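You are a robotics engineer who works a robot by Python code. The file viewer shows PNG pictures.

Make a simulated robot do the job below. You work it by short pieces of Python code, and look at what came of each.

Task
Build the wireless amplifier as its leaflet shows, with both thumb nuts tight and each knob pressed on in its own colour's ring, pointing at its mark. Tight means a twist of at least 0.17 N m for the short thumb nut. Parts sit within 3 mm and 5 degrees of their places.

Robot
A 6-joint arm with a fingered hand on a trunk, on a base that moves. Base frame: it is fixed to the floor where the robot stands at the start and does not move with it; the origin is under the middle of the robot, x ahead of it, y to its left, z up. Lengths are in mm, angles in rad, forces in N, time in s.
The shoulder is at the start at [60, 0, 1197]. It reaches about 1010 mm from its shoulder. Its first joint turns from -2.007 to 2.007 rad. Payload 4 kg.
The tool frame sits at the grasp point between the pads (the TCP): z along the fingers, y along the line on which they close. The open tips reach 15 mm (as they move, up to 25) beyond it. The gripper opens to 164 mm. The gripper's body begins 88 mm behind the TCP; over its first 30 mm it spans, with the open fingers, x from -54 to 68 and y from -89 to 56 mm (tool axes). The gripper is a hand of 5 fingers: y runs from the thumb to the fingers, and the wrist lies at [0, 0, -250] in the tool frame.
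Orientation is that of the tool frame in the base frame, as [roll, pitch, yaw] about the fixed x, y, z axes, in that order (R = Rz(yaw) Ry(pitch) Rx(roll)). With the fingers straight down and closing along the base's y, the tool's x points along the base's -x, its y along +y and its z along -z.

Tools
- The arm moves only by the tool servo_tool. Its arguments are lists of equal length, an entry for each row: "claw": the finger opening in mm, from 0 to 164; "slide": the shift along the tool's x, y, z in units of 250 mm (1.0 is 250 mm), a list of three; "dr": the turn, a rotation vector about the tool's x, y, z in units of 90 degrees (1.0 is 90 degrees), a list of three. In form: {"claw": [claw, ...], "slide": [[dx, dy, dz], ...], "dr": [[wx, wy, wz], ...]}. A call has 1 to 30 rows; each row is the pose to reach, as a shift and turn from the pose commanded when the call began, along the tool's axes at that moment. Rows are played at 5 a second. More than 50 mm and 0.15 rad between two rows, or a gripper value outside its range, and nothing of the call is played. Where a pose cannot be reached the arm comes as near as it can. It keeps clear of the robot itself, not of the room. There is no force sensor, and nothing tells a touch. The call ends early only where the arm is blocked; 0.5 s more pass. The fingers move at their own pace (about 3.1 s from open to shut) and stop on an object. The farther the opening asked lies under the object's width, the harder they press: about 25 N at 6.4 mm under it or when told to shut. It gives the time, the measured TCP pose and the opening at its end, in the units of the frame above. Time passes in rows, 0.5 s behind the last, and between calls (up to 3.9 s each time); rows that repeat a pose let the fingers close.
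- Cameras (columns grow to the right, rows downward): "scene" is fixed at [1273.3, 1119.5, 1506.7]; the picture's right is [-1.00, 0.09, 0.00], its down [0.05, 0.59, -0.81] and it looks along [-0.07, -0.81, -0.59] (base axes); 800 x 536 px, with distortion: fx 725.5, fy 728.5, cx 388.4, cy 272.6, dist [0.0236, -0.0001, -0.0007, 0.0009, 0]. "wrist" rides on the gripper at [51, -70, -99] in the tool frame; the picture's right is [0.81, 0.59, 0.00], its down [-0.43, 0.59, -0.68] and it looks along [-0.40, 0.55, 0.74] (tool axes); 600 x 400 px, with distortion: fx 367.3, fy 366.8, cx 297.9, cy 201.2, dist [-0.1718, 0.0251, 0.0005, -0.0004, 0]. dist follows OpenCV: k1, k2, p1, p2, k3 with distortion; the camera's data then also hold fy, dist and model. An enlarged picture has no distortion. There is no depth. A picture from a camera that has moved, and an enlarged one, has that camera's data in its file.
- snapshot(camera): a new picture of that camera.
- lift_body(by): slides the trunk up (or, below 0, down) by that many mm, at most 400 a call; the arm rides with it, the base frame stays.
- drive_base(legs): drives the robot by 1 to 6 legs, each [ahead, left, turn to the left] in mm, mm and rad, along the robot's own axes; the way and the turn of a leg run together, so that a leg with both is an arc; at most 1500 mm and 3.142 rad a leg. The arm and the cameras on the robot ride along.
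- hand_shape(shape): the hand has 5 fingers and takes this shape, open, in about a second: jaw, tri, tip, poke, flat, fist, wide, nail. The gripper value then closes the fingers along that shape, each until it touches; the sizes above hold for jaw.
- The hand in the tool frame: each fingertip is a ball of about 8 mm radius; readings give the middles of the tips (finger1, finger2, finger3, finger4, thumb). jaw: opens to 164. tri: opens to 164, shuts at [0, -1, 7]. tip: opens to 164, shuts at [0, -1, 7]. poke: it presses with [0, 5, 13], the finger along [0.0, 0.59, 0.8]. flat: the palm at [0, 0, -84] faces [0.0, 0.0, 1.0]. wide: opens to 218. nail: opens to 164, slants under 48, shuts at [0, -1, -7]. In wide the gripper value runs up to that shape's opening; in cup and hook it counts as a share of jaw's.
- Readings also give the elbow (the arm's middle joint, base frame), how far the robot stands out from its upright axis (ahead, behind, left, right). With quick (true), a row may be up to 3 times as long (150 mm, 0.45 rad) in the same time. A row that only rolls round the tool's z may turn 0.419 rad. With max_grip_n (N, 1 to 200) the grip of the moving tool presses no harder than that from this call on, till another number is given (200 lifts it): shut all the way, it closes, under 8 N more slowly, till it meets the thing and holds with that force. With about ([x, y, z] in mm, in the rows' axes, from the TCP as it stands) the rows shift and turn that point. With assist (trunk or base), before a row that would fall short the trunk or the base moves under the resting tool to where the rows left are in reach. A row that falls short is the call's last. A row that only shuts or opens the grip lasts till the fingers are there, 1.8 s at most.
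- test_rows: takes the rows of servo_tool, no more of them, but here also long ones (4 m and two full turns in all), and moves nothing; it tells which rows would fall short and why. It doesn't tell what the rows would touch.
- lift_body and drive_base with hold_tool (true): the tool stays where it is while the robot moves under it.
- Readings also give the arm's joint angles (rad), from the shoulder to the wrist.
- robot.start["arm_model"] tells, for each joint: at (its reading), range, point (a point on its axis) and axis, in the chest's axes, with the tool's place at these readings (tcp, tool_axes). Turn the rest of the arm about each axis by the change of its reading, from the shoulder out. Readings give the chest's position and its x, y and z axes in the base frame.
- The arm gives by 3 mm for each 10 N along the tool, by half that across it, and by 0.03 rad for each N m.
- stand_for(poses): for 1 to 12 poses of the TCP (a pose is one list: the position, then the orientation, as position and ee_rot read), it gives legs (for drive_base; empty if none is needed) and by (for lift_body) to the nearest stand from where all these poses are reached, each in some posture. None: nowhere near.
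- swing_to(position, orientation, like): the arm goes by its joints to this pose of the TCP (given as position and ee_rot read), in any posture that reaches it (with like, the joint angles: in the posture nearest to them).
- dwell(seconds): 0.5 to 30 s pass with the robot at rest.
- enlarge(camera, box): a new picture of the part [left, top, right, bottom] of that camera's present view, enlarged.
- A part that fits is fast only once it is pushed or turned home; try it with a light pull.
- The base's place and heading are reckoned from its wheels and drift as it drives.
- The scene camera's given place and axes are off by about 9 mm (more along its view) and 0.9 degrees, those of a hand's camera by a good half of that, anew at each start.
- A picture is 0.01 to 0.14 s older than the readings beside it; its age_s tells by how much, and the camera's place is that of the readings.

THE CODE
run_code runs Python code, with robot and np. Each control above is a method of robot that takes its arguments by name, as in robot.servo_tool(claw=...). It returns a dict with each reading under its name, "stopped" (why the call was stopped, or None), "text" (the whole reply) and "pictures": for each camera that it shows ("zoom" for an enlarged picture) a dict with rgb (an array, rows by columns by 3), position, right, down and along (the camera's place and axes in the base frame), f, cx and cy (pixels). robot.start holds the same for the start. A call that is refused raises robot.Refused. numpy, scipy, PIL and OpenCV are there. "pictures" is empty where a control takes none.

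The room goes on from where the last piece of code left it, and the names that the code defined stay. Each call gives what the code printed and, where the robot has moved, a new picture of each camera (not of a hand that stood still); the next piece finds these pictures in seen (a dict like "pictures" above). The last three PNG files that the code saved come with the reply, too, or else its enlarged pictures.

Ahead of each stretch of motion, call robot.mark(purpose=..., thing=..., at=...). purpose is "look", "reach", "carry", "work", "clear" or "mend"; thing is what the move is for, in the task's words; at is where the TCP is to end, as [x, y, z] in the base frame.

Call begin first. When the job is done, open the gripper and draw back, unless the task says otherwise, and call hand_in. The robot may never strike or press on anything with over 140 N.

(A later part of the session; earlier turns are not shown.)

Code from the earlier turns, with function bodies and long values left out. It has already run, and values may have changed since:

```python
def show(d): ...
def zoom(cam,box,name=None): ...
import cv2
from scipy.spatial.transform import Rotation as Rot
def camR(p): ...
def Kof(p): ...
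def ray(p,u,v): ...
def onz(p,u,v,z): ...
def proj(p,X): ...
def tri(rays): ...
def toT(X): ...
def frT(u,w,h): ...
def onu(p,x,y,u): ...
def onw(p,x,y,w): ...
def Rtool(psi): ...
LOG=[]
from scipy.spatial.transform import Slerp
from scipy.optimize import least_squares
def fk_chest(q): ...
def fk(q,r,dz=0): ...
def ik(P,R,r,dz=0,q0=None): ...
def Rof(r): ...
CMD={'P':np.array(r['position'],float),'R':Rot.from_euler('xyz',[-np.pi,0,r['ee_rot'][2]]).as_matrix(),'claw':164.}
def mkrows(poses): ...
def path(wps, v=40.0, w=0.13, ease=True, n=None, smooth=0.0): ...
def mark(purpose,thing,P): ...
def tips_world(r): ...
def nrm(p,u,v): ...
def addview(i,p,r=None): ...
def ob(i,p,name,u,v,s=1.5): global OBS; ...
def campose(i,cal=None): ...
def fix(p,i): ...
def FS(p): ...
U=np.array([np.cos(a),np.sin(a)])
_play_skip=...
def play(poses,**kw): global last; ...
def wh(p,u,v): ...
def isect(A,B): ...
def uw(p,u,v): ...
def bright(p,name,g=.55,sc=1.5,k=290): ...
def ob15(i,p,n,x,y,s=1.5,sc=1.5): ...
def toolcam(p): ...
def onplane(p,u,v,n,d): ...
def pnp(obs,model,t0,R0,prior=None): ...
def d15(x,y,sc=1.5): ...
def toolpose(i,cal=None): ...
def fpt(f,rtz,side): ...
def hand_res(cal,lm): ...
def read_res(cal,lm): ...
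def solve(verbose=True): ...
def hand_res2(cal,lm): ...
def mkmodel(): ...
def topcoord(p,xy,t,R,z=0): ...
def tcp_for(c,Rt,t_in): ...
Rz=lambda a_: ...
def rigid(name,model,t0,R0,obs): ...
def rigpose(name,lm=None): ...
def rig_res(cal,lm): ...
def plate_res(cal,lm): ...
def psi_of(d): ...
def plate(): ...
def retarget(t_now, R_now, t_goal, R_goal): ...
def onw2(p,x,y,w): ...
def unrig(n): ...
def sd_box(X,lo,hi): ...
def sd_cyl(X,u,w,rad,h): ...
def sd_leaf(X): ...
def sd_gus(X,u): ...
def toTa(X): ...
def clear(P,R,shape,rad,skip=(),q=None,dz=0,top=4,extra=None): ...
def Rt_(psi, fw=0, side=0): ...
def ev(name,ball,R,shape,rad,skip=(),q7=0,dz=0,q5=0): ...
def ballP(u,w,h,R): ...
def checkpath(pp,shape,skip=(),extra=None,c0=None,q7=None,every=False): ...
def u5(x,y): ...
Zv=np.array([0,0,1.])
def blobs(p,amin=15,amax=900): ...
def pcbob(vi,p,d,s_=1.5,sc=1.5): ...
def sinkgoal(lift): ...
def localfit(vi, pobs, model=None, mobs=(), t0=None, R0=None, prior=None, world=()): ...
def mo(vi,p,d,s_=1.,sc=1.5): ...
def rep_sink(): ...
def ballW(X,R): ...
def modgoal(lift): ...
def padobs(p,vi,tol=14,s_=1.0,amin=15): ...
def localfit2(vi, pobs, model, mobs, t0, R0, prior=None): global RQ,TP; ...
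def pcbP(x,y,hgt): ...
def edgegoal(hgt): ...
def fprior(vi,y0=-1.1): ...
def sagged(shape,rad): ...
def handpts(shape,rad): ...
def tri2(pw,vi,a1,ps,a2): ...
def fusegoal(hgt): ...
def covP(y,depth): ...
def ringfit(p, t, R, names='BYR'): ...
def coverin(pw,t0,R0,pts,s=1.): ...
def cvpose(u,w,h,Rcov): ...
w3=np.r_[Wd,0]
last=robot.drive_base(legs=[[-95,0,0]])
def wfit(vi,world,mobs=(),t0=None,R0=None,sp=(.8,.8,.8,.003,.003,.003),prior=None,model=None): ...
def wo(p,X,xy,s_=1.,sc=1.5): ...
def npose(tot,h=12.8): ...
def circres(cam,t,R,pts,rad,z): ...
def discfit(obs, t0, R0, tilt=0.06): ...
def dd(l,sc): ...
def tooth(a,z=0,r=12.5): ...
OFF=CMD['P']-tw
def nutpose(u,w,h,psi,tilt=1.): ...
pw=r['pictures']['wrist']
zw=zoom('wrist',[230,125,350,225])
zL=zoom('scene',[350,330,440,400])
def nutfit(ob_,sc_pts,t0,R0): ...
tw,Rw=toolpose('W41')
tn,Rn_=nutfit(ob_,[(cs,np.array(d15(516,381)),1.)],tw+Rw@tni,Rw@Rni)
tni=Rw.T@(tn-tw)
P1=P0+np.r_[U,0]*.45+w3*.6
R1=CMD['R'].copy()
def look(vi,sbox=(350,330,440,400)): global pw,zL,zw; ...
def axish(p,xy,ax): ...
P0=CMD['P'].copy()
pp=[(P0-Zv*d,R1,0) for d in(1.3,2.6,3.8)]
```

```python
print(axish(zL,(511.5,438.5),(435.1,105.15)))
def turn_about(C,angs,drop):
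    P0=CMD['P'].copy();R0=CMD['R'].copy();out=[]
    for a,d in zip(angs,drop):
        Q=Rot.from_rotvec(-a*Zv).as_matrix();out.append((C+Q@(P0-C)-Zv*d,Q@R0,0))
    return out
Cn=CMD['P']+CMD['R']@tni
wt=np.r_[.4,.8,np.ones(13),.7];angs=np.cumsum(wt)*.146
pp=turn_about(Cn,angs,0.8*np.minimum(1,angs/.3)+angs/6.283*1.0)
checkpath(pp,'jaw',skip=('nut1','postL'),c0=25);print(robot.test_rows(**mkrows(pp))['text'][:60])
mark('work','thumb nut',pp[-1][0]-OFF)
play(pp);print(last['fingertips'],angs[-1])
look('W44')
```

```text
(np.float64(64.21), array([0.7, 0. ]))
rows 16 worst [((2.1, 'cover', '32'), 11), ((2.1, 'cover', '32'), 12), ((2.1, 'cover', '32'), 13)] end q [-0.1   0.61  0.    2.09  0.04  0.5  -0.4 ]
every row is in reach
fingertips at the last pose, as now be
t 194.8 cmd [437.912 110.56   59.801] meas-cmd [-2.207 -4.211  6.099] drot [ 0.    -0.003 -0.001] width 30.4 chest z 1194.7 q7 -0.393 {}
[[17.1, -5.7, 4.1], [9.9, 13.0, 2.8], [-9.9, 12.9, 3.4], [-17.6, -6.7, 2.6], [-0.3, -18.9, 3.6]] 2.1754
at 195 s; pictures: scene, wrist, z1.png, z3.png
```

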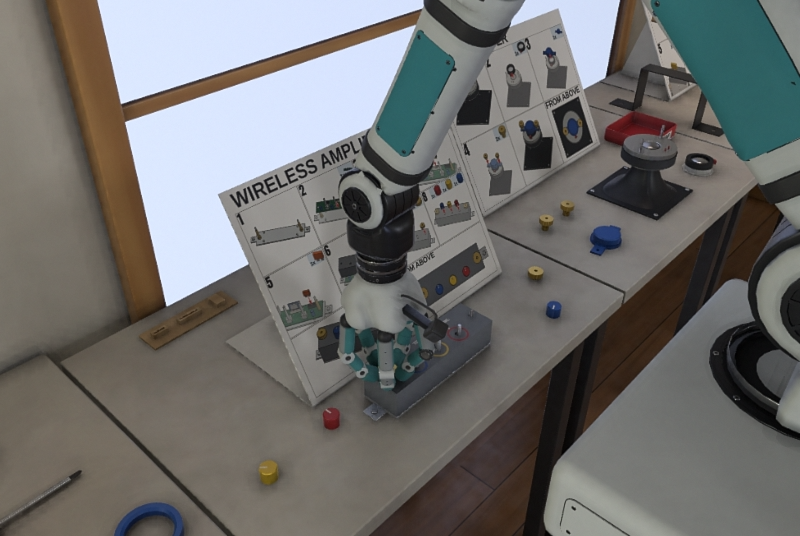

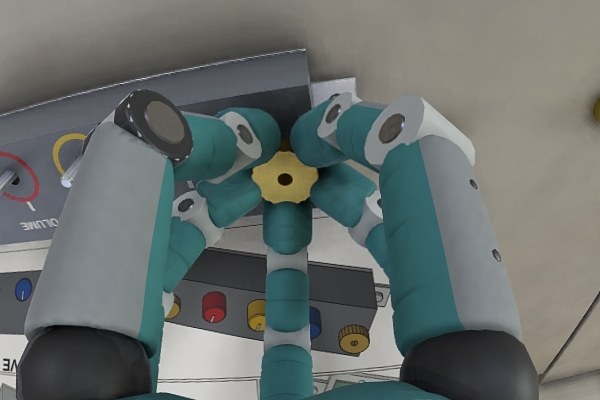

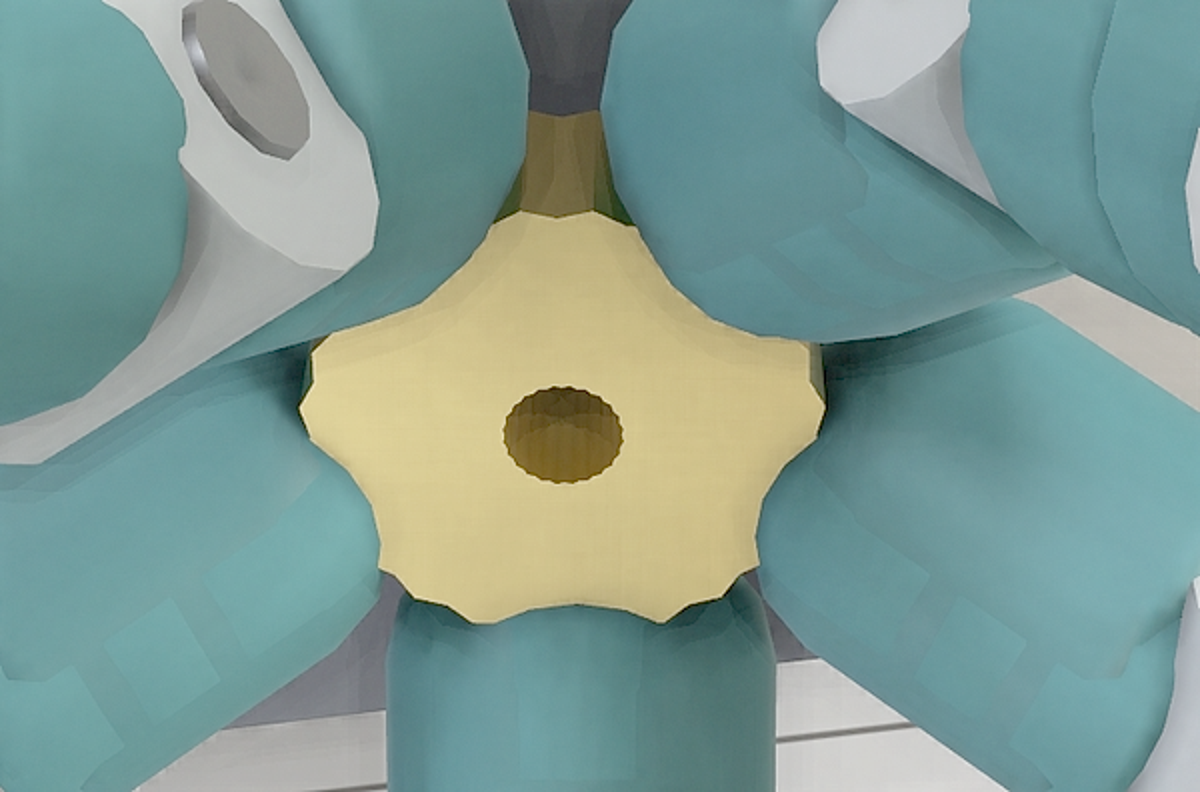

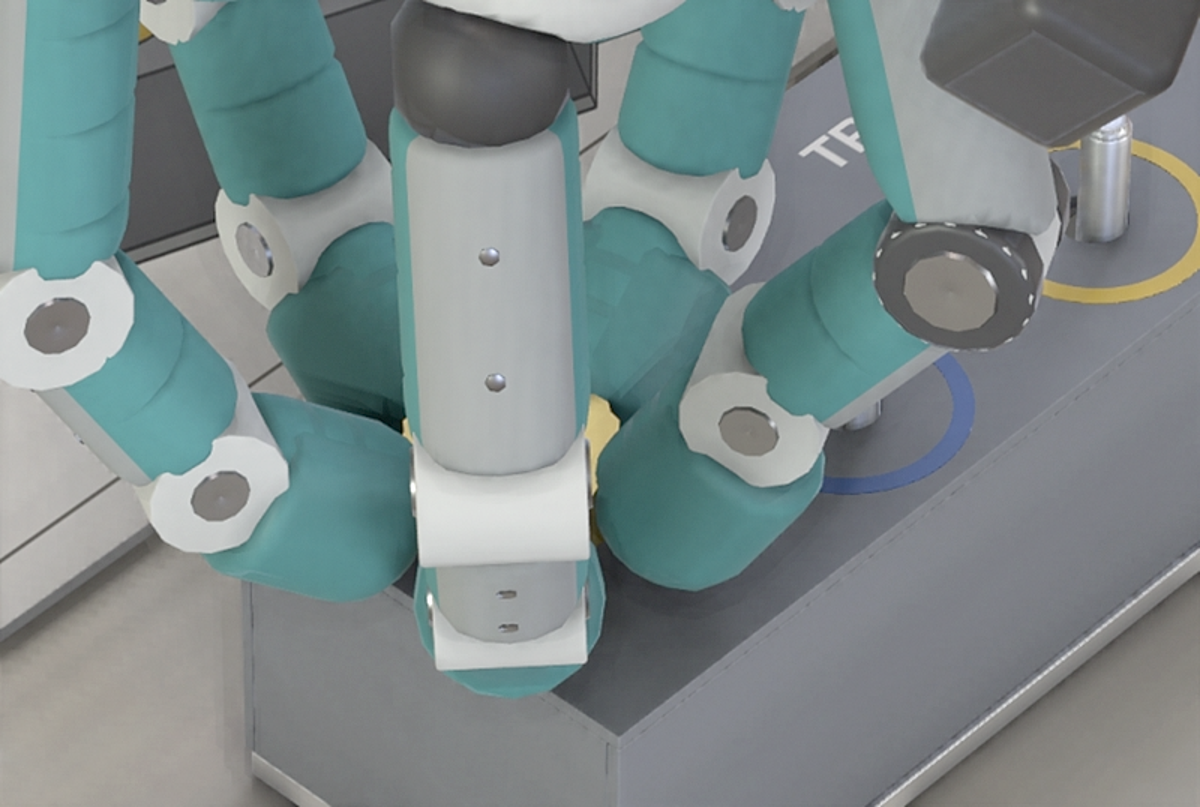

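```python
wt=np.r_[.5,np.ones(19),.6];angs=np.cumsum(wt)/wt.sum()*2.92
Cn=CMD['P']+CMD['R']@tni
pp=turn_about(Cn,angs,angs/6.283*.6)
checkpath(pp,'jaw',skip=('nut1','postL'),c0=25);print(robot.test_rows(**mkrows(pp))['text'][:60])
mark('work','thumb nut',pp[-1][0]-OFF)
play(pp);print(last['fingertips'],angs[-1])
look('W45')
```

```text
rows 21 worst [((1.6, 'cover', '32'), 0), ((1.8, 'cover', '32'), 15), ((1.8, 'cover', '32'), 16)] end q [-0.11  0.57  0.    2.18 -0.02  0.33  2.59]
every row is in reach
fingertips at the last pose, as now be
t 199.3 cmd [436.136 107.732  59.522] meas-cmd [-1.196 -4.623  5.178] drot [-0.005  0.001  0.004] width 30.4 chest z 1194.7 q7 2.59 {}
[[17.1, -5.7, 4.1], [9.9, 13.0, 2.8], [-9.9, 12.2, 4.2], [-17.3, -6.8, 3.5], [-0.3, -18.9, 3.6]] 2.92
at 199 s; pictures: scene, wrist, z1.png, z3.png
```

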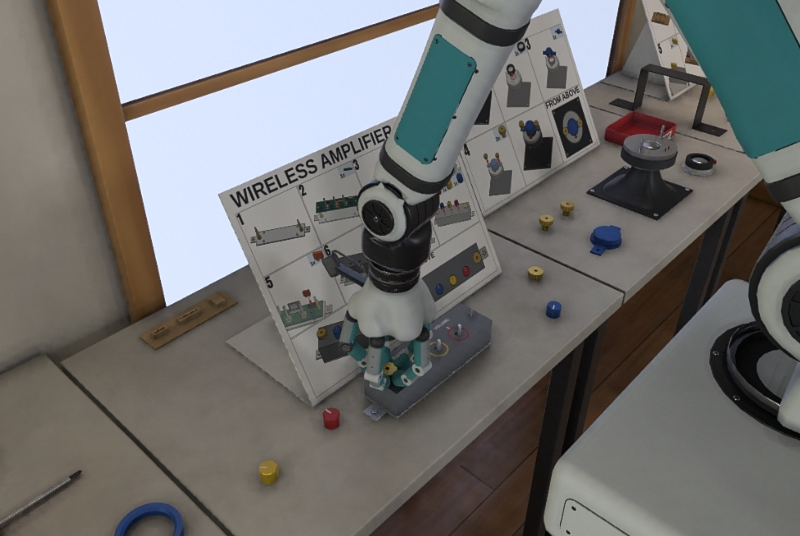

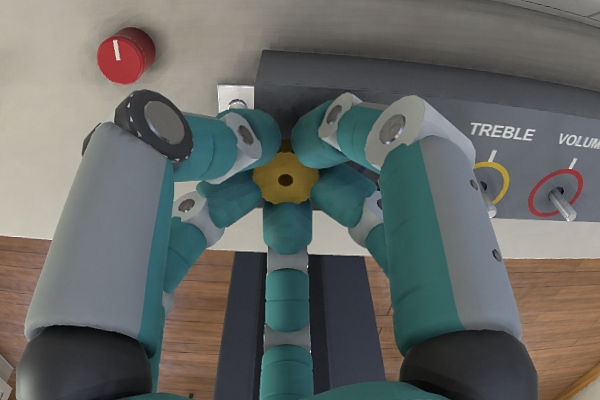

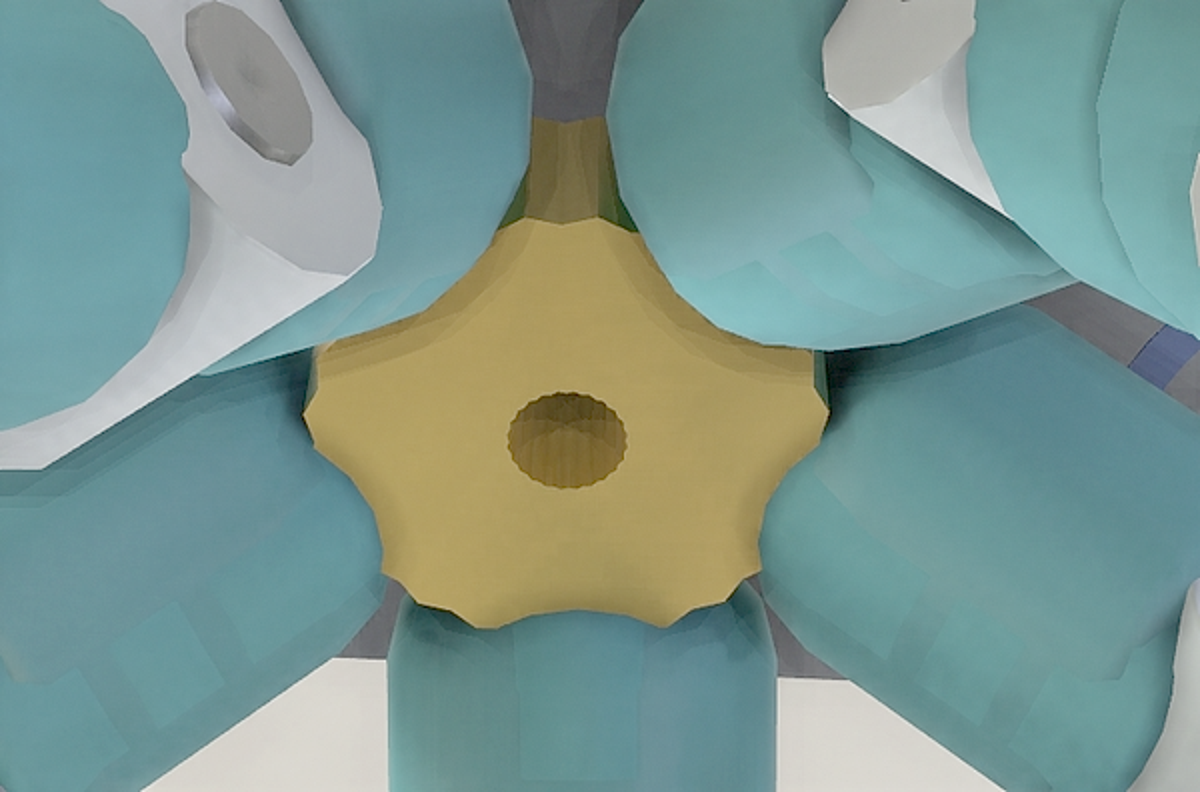

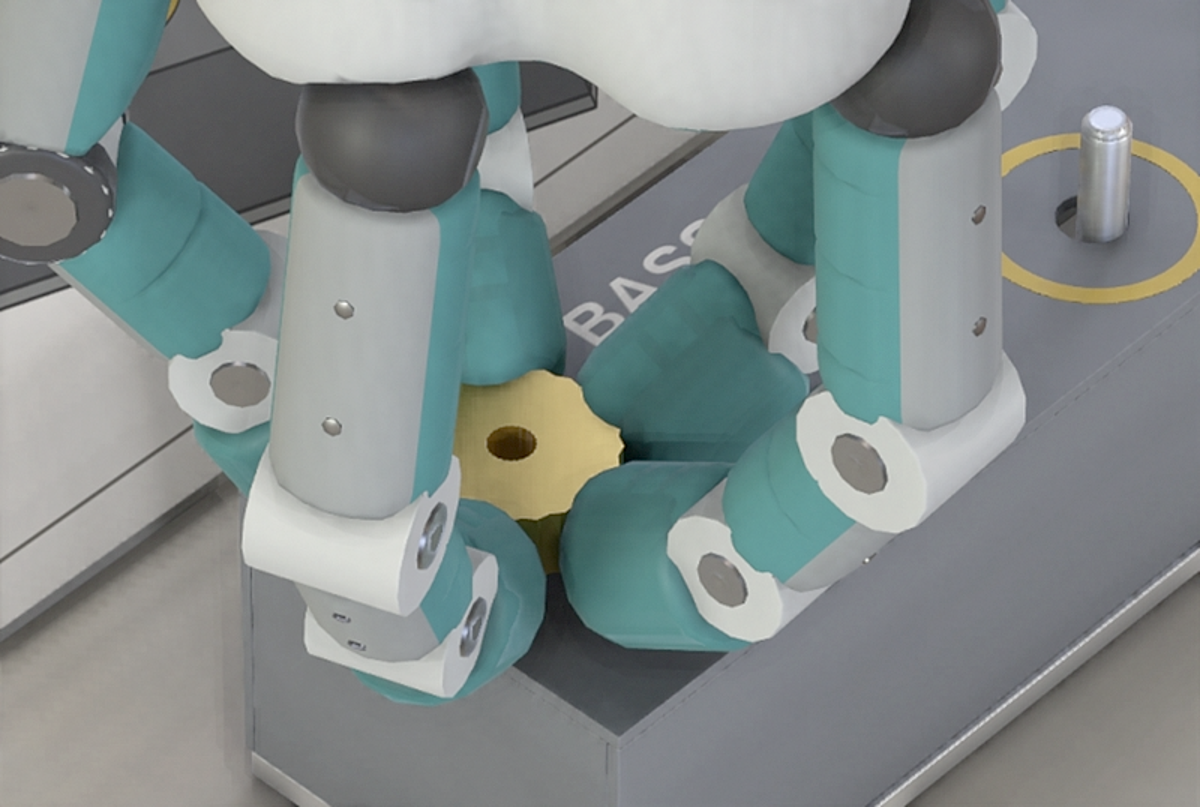

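```python
print(axish(zL,(512,443),(435.1,105.15)))
wr=zoom('wrist',[85,15,165,95]);redw=(wr,'W45')
Cn=CMD['P']+CMD['R']@tni
psi_now=np.degrees(psi_of(CMD['R'][:,0]));print(psi_now,toT(Cn))
Ru=Rt_(psi_now);Pu=Cn-Ru@np.array([0,0,1.6])+Zv*2.0
R0=CMD['R'].copy();P0=CMD['P'].copy()
mark('work','thumb nut',Pu-OFF)
play([(P0,R0,42),((P0+Pu)/2,Slerp([0,1],Rot.from_matrix([R0,Ru]))(.5).as_matrix(),42),(Pu,Ru,42)]);print(last['fingertips'],last['joint angles'])
look('W46')
```

```text
(np.float64(63.53), array([0.2, 0. ]))
-139.99258090700258 [437.181 109.047  57.992]
t 201.2 cmd [437.181 109.047  61.592] meas-cmd [-1.844 -3.47   5.608] drot [-0.002  0.004  0.001] width 41.7 chest z 1194.6 q7 2.573 {}
[[25.8, -7.7, 6.1], [15.2, 22.0, 6.0], [-16.4, 22.5, 5.6], [-25.4, -8.4, 6.0], [-0.2, -27.2, 6.1]] [-0.108, 0.578, 0.0, 2.147, -0.009, 0.415, 2.573]
at 201 s; pictures: scene, wrist, z1.png, z3.png
```

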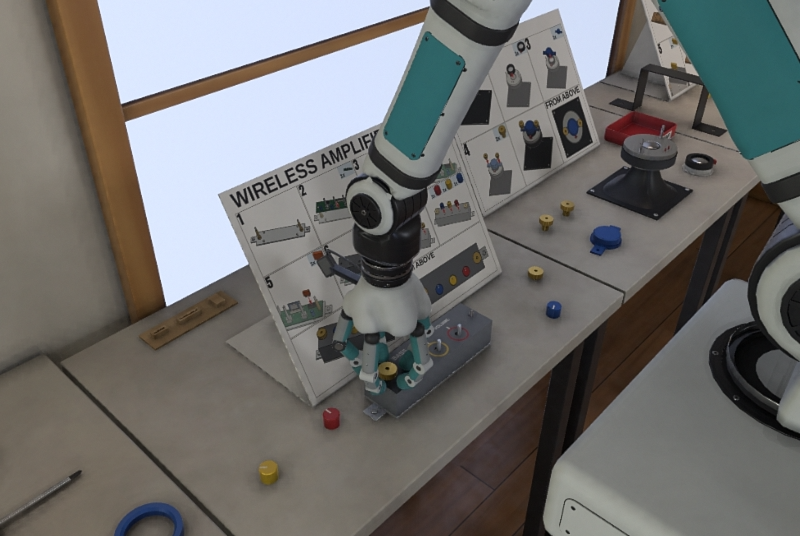

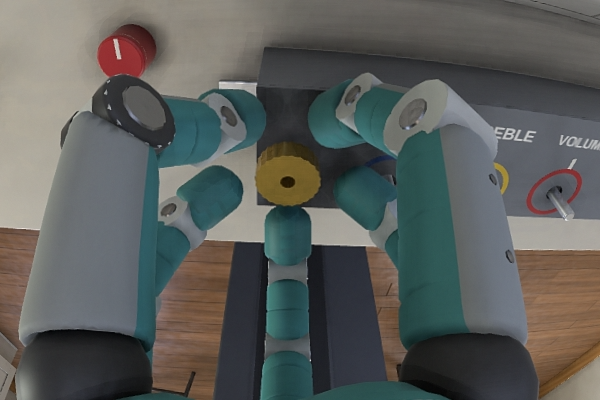

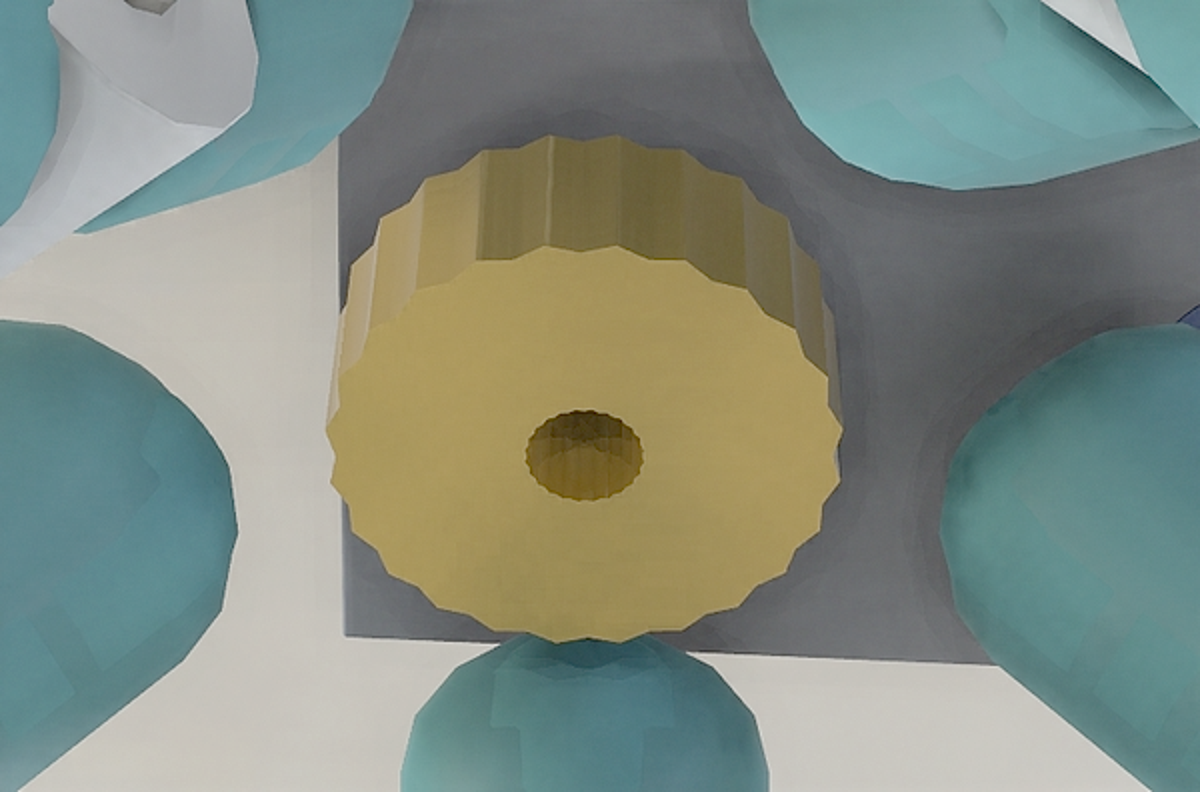

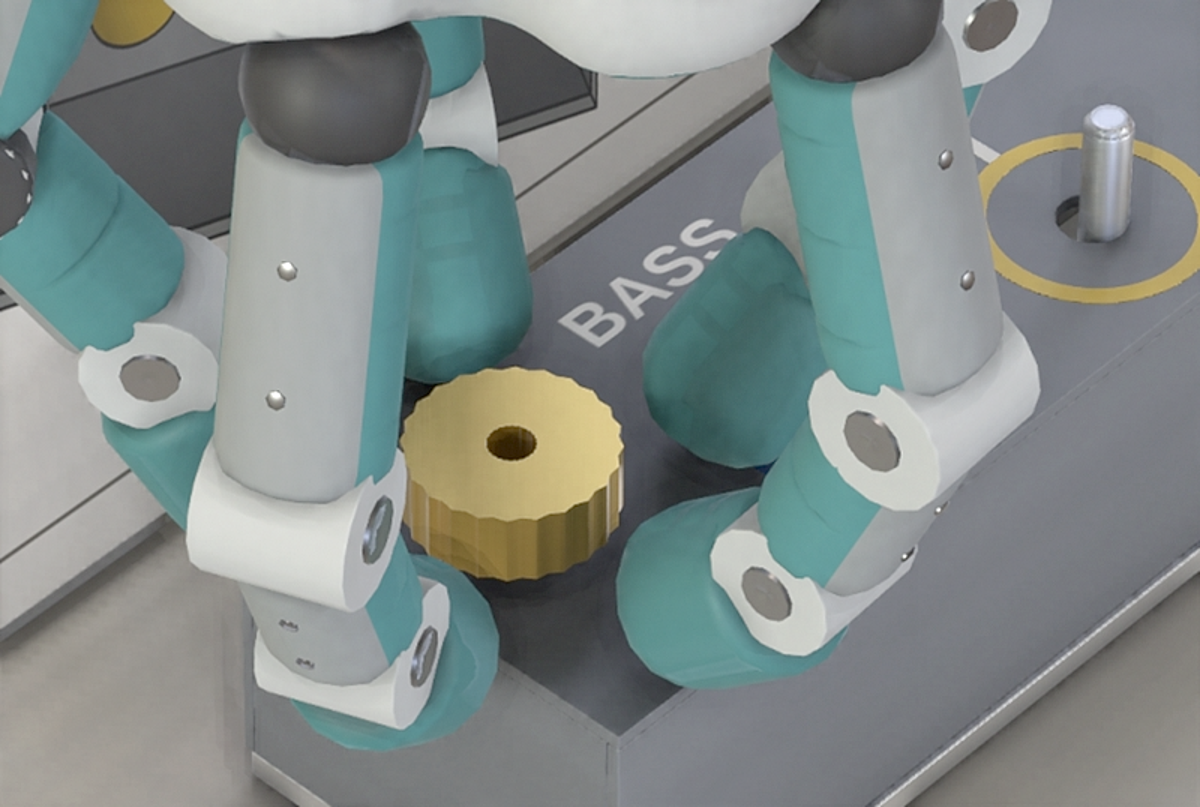

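```python
def nut_in_hand(zw,pts,t0=(0,0,3.)):
    c=toolcam(zw);mdl={k:(np.zeros(3) if k=='c' else tooth(k[0],k[1])) for k in pts}
    t,R,res=pnp([(c,k,np.array(d15(*xy,2))) for k,xy in pts.items()],mdl,np.array(t0),np.eye(3))
    print(t.round(2),np.degrees(Rot.from_matrix(R).as_rotvec()).round(1),(res*2).round(1));return t,R
print(np.array(zw['position'])-np.array(pw['position']),np.abs(camR(zw)-camR(pw)).max())
tw,Rw=toolpose('W46');cw=fix(zw,'W46')
pts={'c':(585,455),(-7.5,0):(843,430),(187.5,0):(326,431),(7.5,0):(839,480),(172.5,0):(332,482),(82.5,0):(622,643),(97.5,0):(556,643),(-82.5,0):(618,246),(262.5,0):(548,246),(-82.5,9):(618,135),(262.5,9):(552,135),(52.5,0):(739,606),(127.5,0):(437,608)}
mdl={k:(np.zeros(3) if k=='c' else tooth(*k)) for k in pts}
t_,R_,res=pnp([(cw,k,np.array(d15(*xy,2))) for k,xy in pts.items()],mdl,tw+Rw@[0,0,3],Rw);print(Rw.T@(t_-tw),np.degrees(Rot.from_matrix(Rw.T@R_).as_rotvec()),(res*2).round(1),toT(tw))
```

```text
[0. 0. 0.] 0.0
[-0.371  0.703  2.332] [ 0.165 -0.555 -0.023] [ 0.8  1.   0.5 -0.8  0.7 -0.7  1.2  1.2 -0.4  0.5 -1.6 -0.6  0.7 -0.4  0.7 -0.5 -1.2 -0.4  0.5  0.4 -1.8  0.5 -0.9  0.5  0.8 -0.6] [435.18  105.158  66.317]
at 201 s; pictures: none, as the robot has not moved
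```

```python
def rows_raw(rows,**kw):
    # rows: (claw, world shift from the start, roll about the tool's z from the start); unwrapped rolls
    global last
    P0,R0=CMD['P'].copy(),CMD['R'].copy()
    last=robot.servo_tool(claw=[float(c) for c,_,_ in rows],slide=[[float(x) for x in R0.T@np.array(d,float)/250] for _,d,_ in rows],dr=[[0.,0.,float(a/(np.pi/2))] for _,_,a in rows],**kw);LOG.append(last)
    c,d,a=rows[-1];CMD['P']=P0+d;CMD['R']=R0@Rot.from_rotvec([0,0,a]).as_matrix();CMD['claw']=c
    F=np.array(last['fingertips']);ang=(np.degrees(np.arctan2(F[:,1],F[:,0]))-np.array([-18,54,126,198,-90])+180)%360-180
    print('t',last['t'],'stopped',last['stopped'],'meas-cmd',(toT(last['position'])-toT(CMD['P'])).round(1),'drot',Rot.from_matrix(CMD['R'].T@Rof(last)).as_rotvec().round(3),'w',last['width'],'q7',last['joint angles'][6],'r',np.hypot(F[:,0],F[:,1]).round(1),'z',F[:,2],'ang',ang.round(0))
    extra={k:v for k,v in last.items() if k not in _play_skip and v is not None}
    if extra: print(last['text'])
def rollsteps(a):
    n=int(np.ceil(abs(a)/0.417));
    if abs(a)/n>0.36 or n>3: n+=1
    wt=np.ones(n)
    if n>2:
        e=max(.5,(abs(a)/0.417-(n-2))/2);wt[0]=wt[-1]=min(1,e+1e-3)
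    return np.cumsum(wt)/wt.sum()*a
def windback(q7to,d_up,d_end,claw=35,grip=12,opened=False):
    a=q7to-last['joint angles'][6];O=np.zeros(3)
    rows=([] if opened else [(claw,O,0)])+[(claw,d_up,0)]+[(claw,d_up,x) for x in rollsteps(a)]+[(claw,(d_up+d_end)/2,a),(claw,d_end,a),(0,d_end,a)]
    rows_raw(rows,max_grip_n=grip)
def turn(a): rows_raw([(0,np.zeros(3),x) for x in rollsteps(a)])
print(np.diff(np.r_[0,rollsteps(5.8)]).round(3))
cen=CMD['R']@np.array([-.5,.8,0])
mark('work','thumb nut',CMD['P']-OFF)
windback(-2.89,cen+Zv*3,cen-Zv*.5,opened=True)
look('W47')
```

```text
[0.208 0.414 0.414 0.414 0.414 0.414 0.414 0.414 0.414 0.414 0.414 0.414 0.414 0.414 0.208]
t 206.2 stopped None meas-cmd [-2.  -3.7  3. ] drot [0.002 0.003 0.003] w 20.5 q7 -2.892 r [16.4 17.3 16.8 17.4 18.1] z [7.1 6.1 6.  5.4 6.1] ang [ 3.  1. -0. -0.  2.]
at 206 s; pictures: scene, wrist, z1.png, z3.png
```

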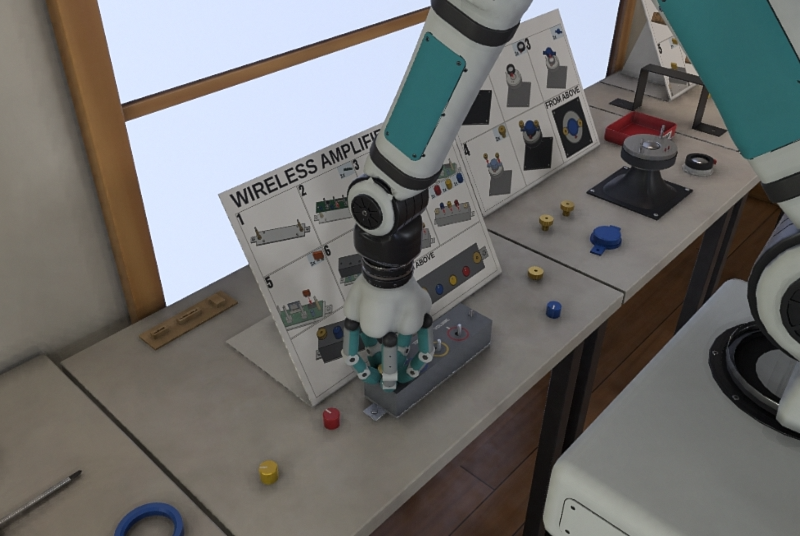

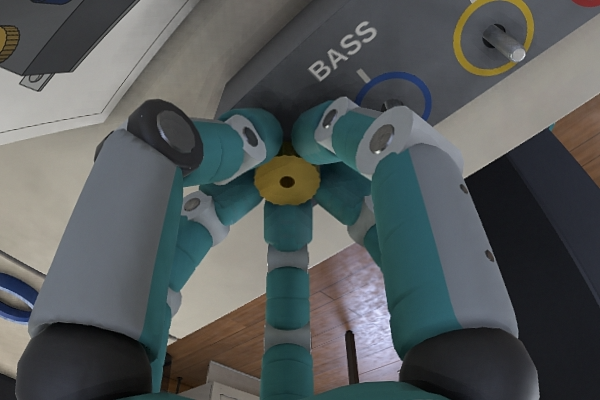

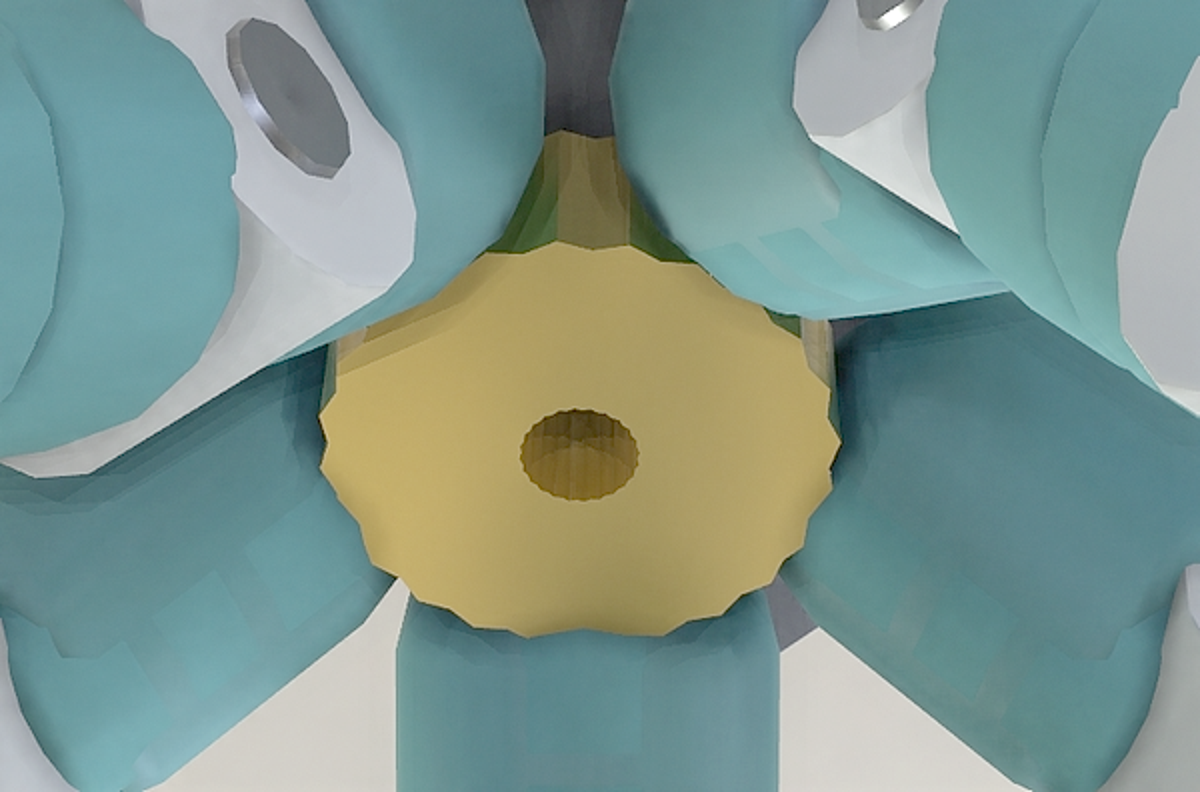

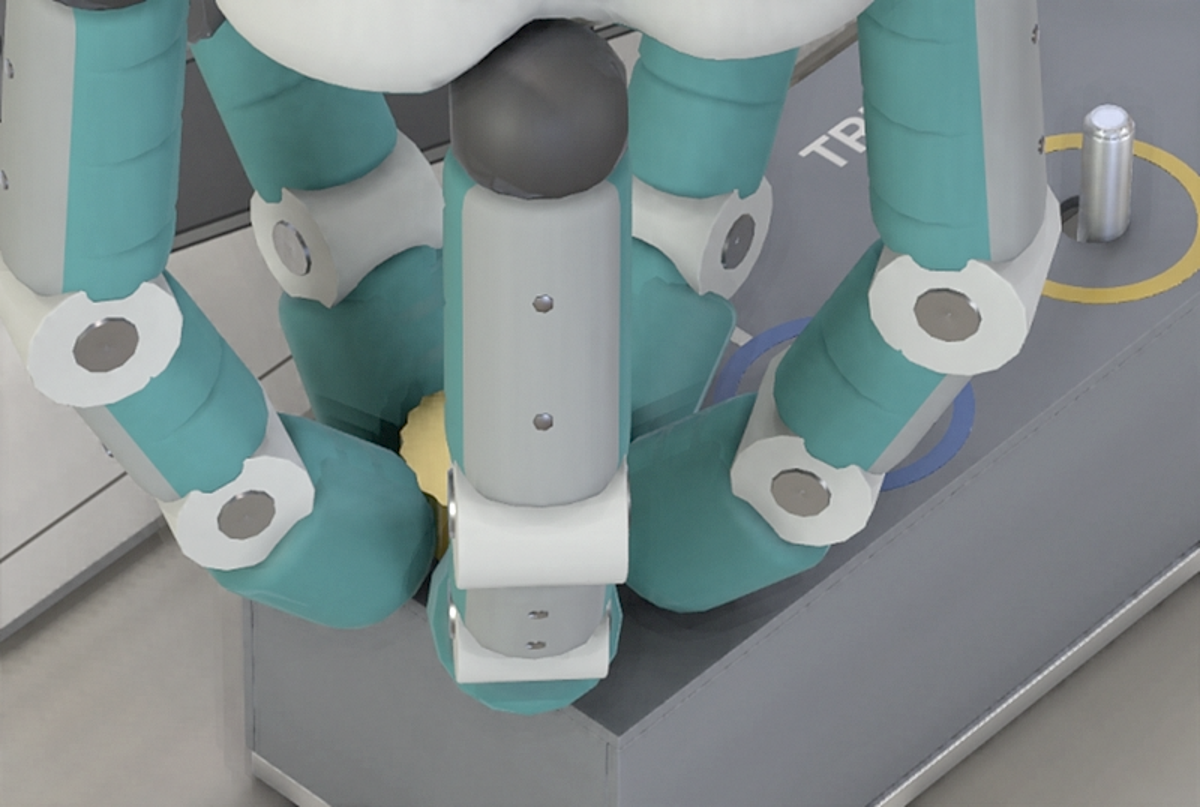

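```python
def teeth(zw,name=None):
    # the knurl's phase in the hand (degrees, modulo 15) and the hole's place, from the top face's outline
    im=zw['rgb'].astype(float);hsv=cv2.cvtColor(zw['rgb'],cv2.COLOR_RGB2HSV).astype(int)
    return None
z0=zw
turn(5.8)
r=robot.snapshot(camera='wrist');zw=zoom('wrist',[230,125,350,225]);bright(zw,'z1',sc=2)
windback(-2.89,Zv*4,-Zv*.7)
zw=zoom('wrist',[230,125,350,225]);bright(zw,'z2',sc=2)
turn(5.8)
zw=zoom('wrist',[230,125,350,225]);bright(zw,'z3',sc=2)
```

```text
t 209.8 stopped None meas-cmd [-2.  -3.8  2.5] drot [-0.001  0.004 -0.002] w 20.7 q7 2.909 r [17.8 17.3 16.8 17.7 18.1] z [7.8 6.1 6.  6.4 6.1] ang [ 1.  1. -0.  1.  2.]
t 216.0 stopped None meas-cmd [-1.7 -2.8  5. ] drot [ 0.004  0.002 -0.001] w 20.2 q7 -2.89 r [17.9 17.3 16.8 17.3 17.3] z [6.5 6.1 6.  7.8 7.5] ang [ 1.  1. -0.  0. -1.]
t 220.0 stopped None meas-cmd [-1.7 -2.7  4.7] drot [-0.002  0.003 -0.003] w 19.9 q7 2.909 r [17.9 17.3 16.2 17.3 17.3] z [6.5 6.1 5.7 7.8 7.5] ang [ 1.  1.  2.  0. -1.]
at 220 s; pictures: scene, wrist, z1.png, z2.png, z3.png
```

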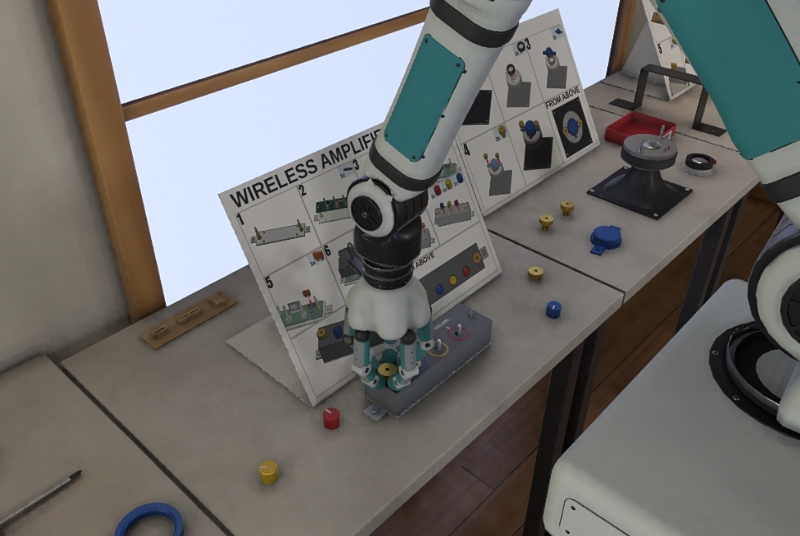

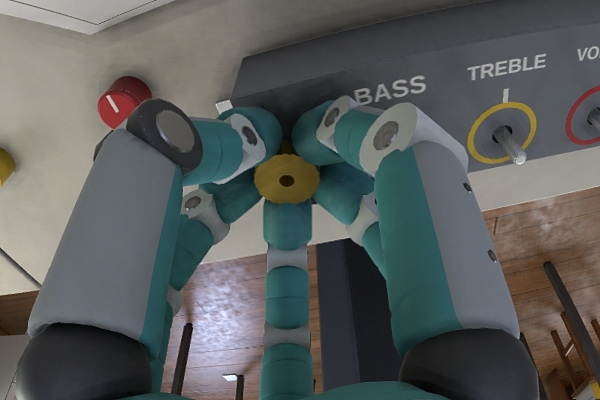

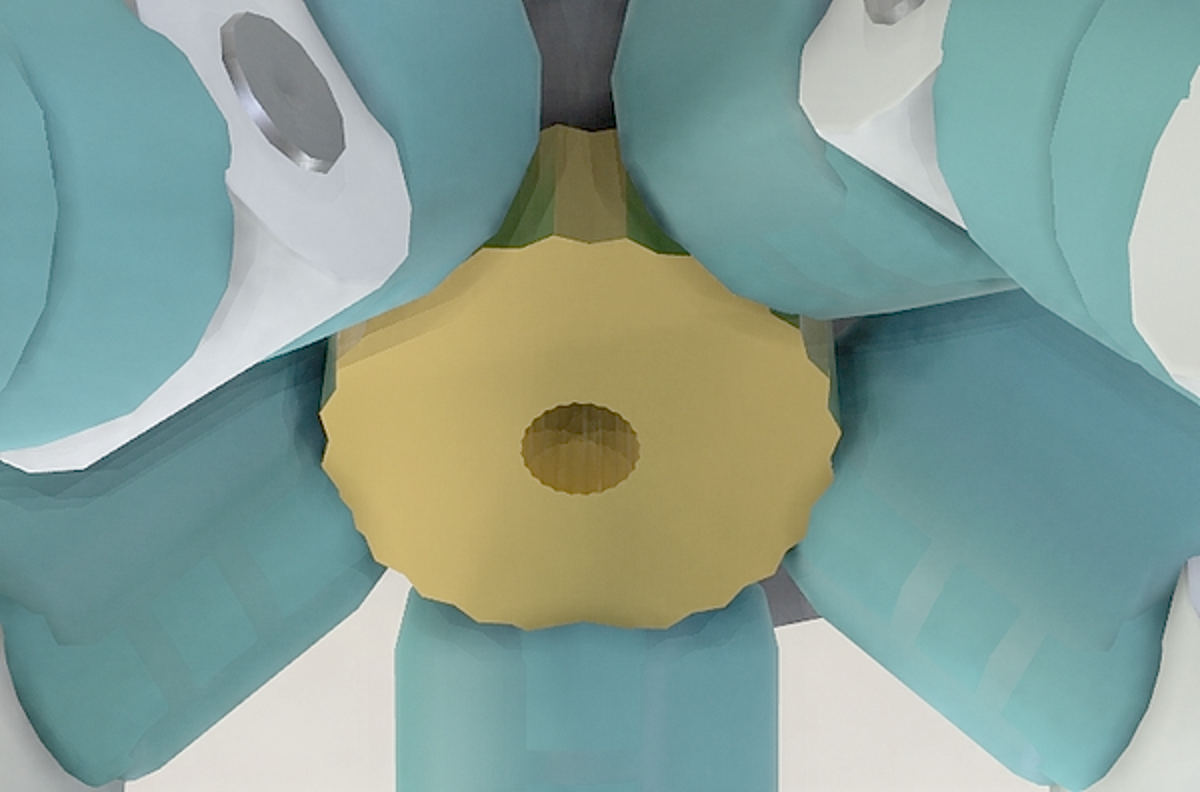

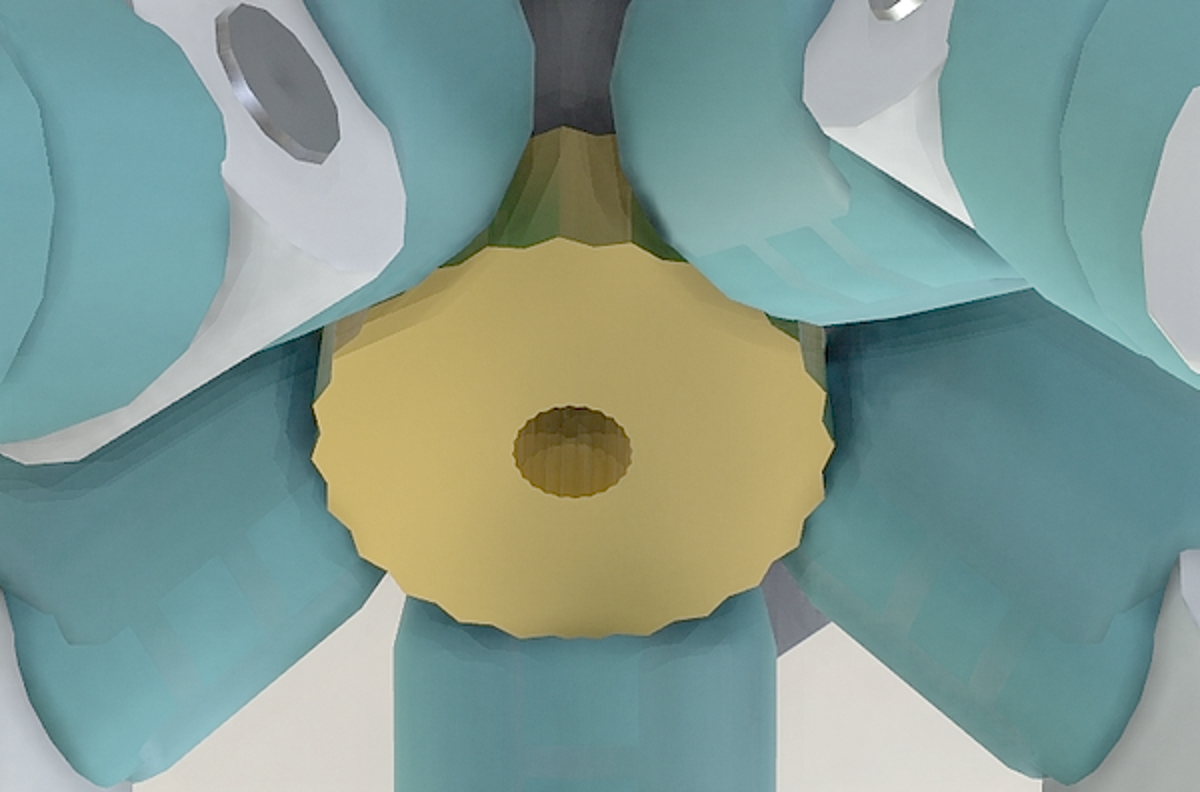

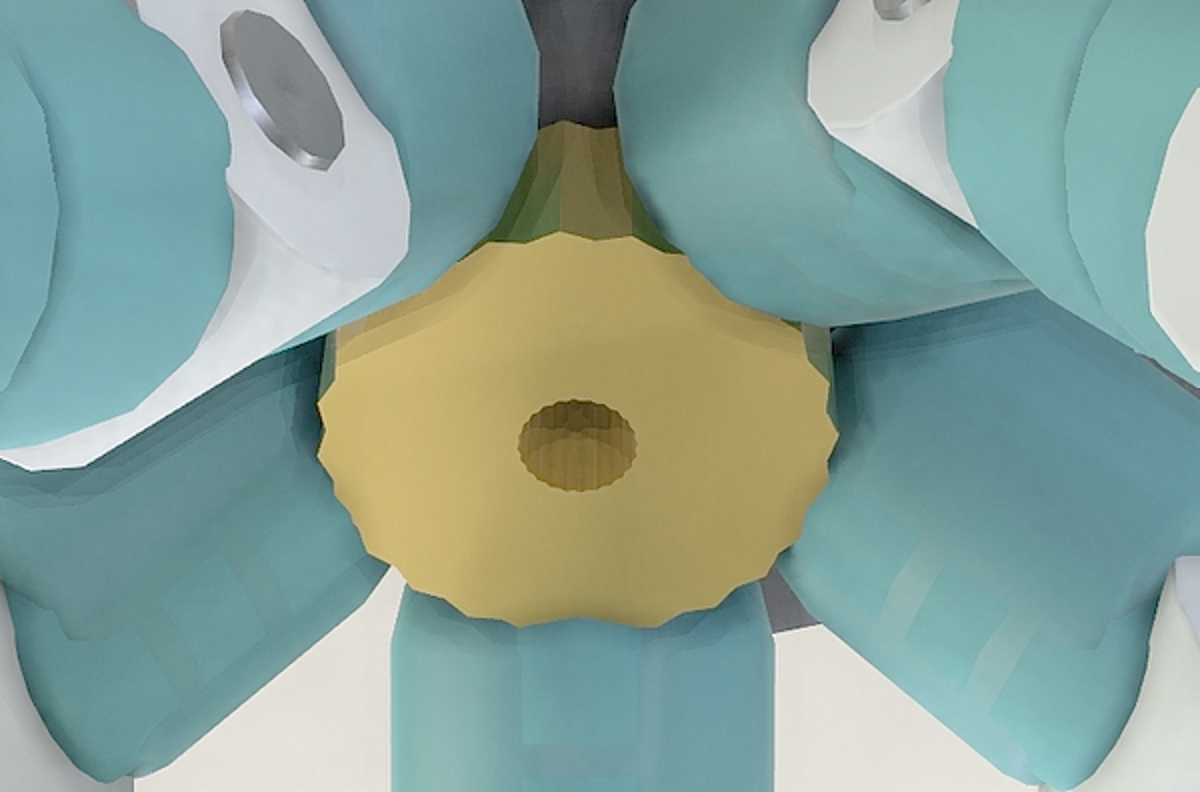

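```python
zL=zoom('scene',(350,330,440,400));bright(zL,'z3',sc=1.5,g=.7)
def holepx(p,box):
    # centroid of the dark bore inside the box (pixels of the zoom itself)
    l,t,r_,b=[int(v/1.5) for v in box];im=p['rgb'][t:b,l:r_].astype(float).sum(2)
    th=(np.percentile(im,90)+np.percentile(im,3))/2+0.18*(np.percentile(im,90)-np.percentile(im,3));m=im<th
    from scipy import ndimage as ni
    lab,n=ni.label(m);k=lab[np.unravel_index(ni.gaussian_filter(im,3).argmin(),im.shape)];m=ni.binary_fill_holes(lab==k)
    yy,xx=np.nonzero(m);return ((xx.mean()+l+.5)*1.5-.5,(yy.mean()+t+.5)*1.5-.5),m.sum()
h_=holepx(zL,(470,420,555,485));print(h_,axish(zL,h_[0],(435.1,105.15)))
```

```text
((np.float64(511.50813953488375), np.float64(452.3872093023256)), np.int64(645)) (np.float64(62.11), array([0.7, 0. ]))
at 220 s; pictures: z3.png
```

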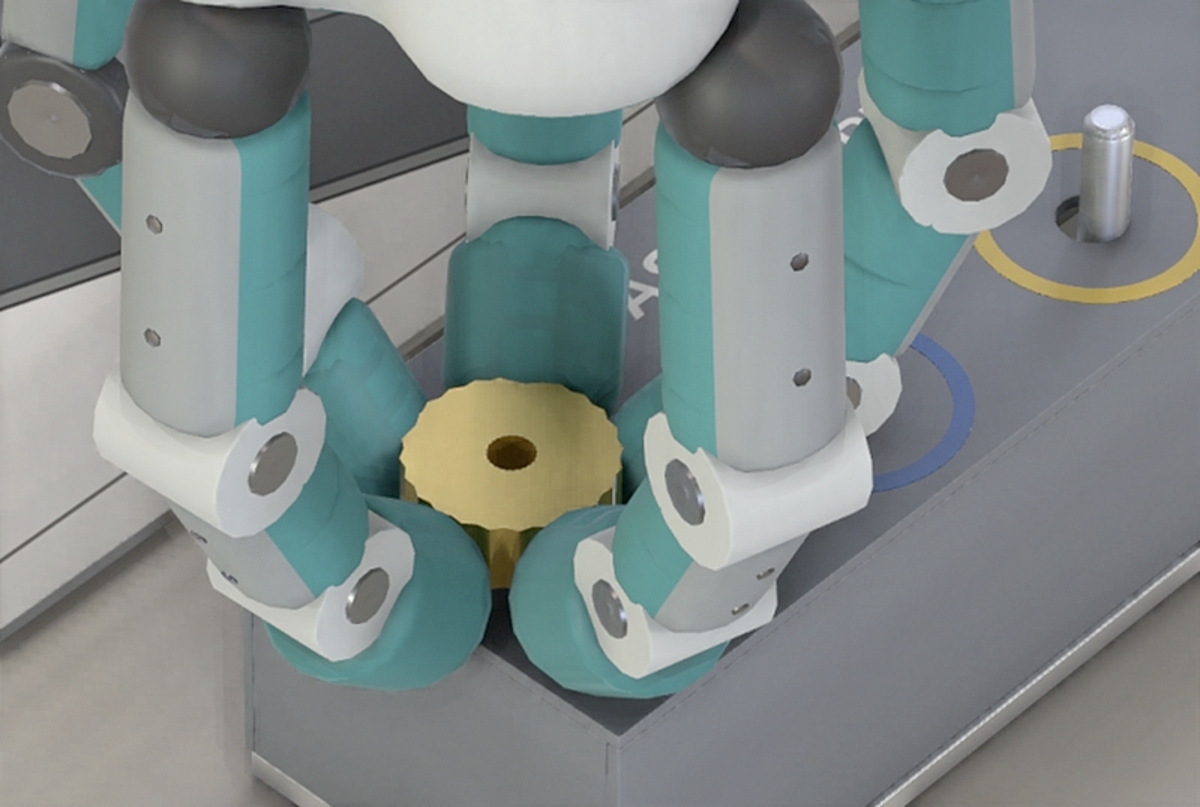

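```python
windback(-2.89,Zv*4,-Zv*.8)
zwa=zoom('wrist',[230,125,350,225]);bright(zwa,'z1',sc=2)
turn(5.8)
zw=zoom('wrist',[230,125,350,225]);bright(zw,'z2',sc=2)
zL=zoom('scene',(350,330,440,400));bright(zL,'z3',sc=1.5,g=.7)
h_=holepx(zL,(470,425,555,490));print(h_,axish(zL,h_[0],(435.1,105.15)))
```

```text
t 226.3 stopped None meas-cmd [-1.2 -3.   5.8] drot [0.002 0.001 0.005] w 22.2 q7 -2.889 r [17.9 17.3 16.2 17.4 18.9] z [6.5 6.1 5.7 6.1 6.1] ang [ 1.  1.  2. -2.  0.]
t 229.8 stopped None meas-cmd [-1.6 -2.9  5.4] drot [-0.001  0.006 -0.   ] w 21.4 q7 2.913 r [18.2 17.3 17.4 17.4 18.3] z [6.4 6.1 6.2 6.1 6.6] ang [ 1.  1.  1. -2. -2.]
((np.float64(511.443972179289), np.float64(457.2260432766615)), np.int64(647)) (np.float64(61.38), array([0.8, 0. ]))
at 230 s; pictures: scene, wrist, z1.png, z2.png, z3.png
```

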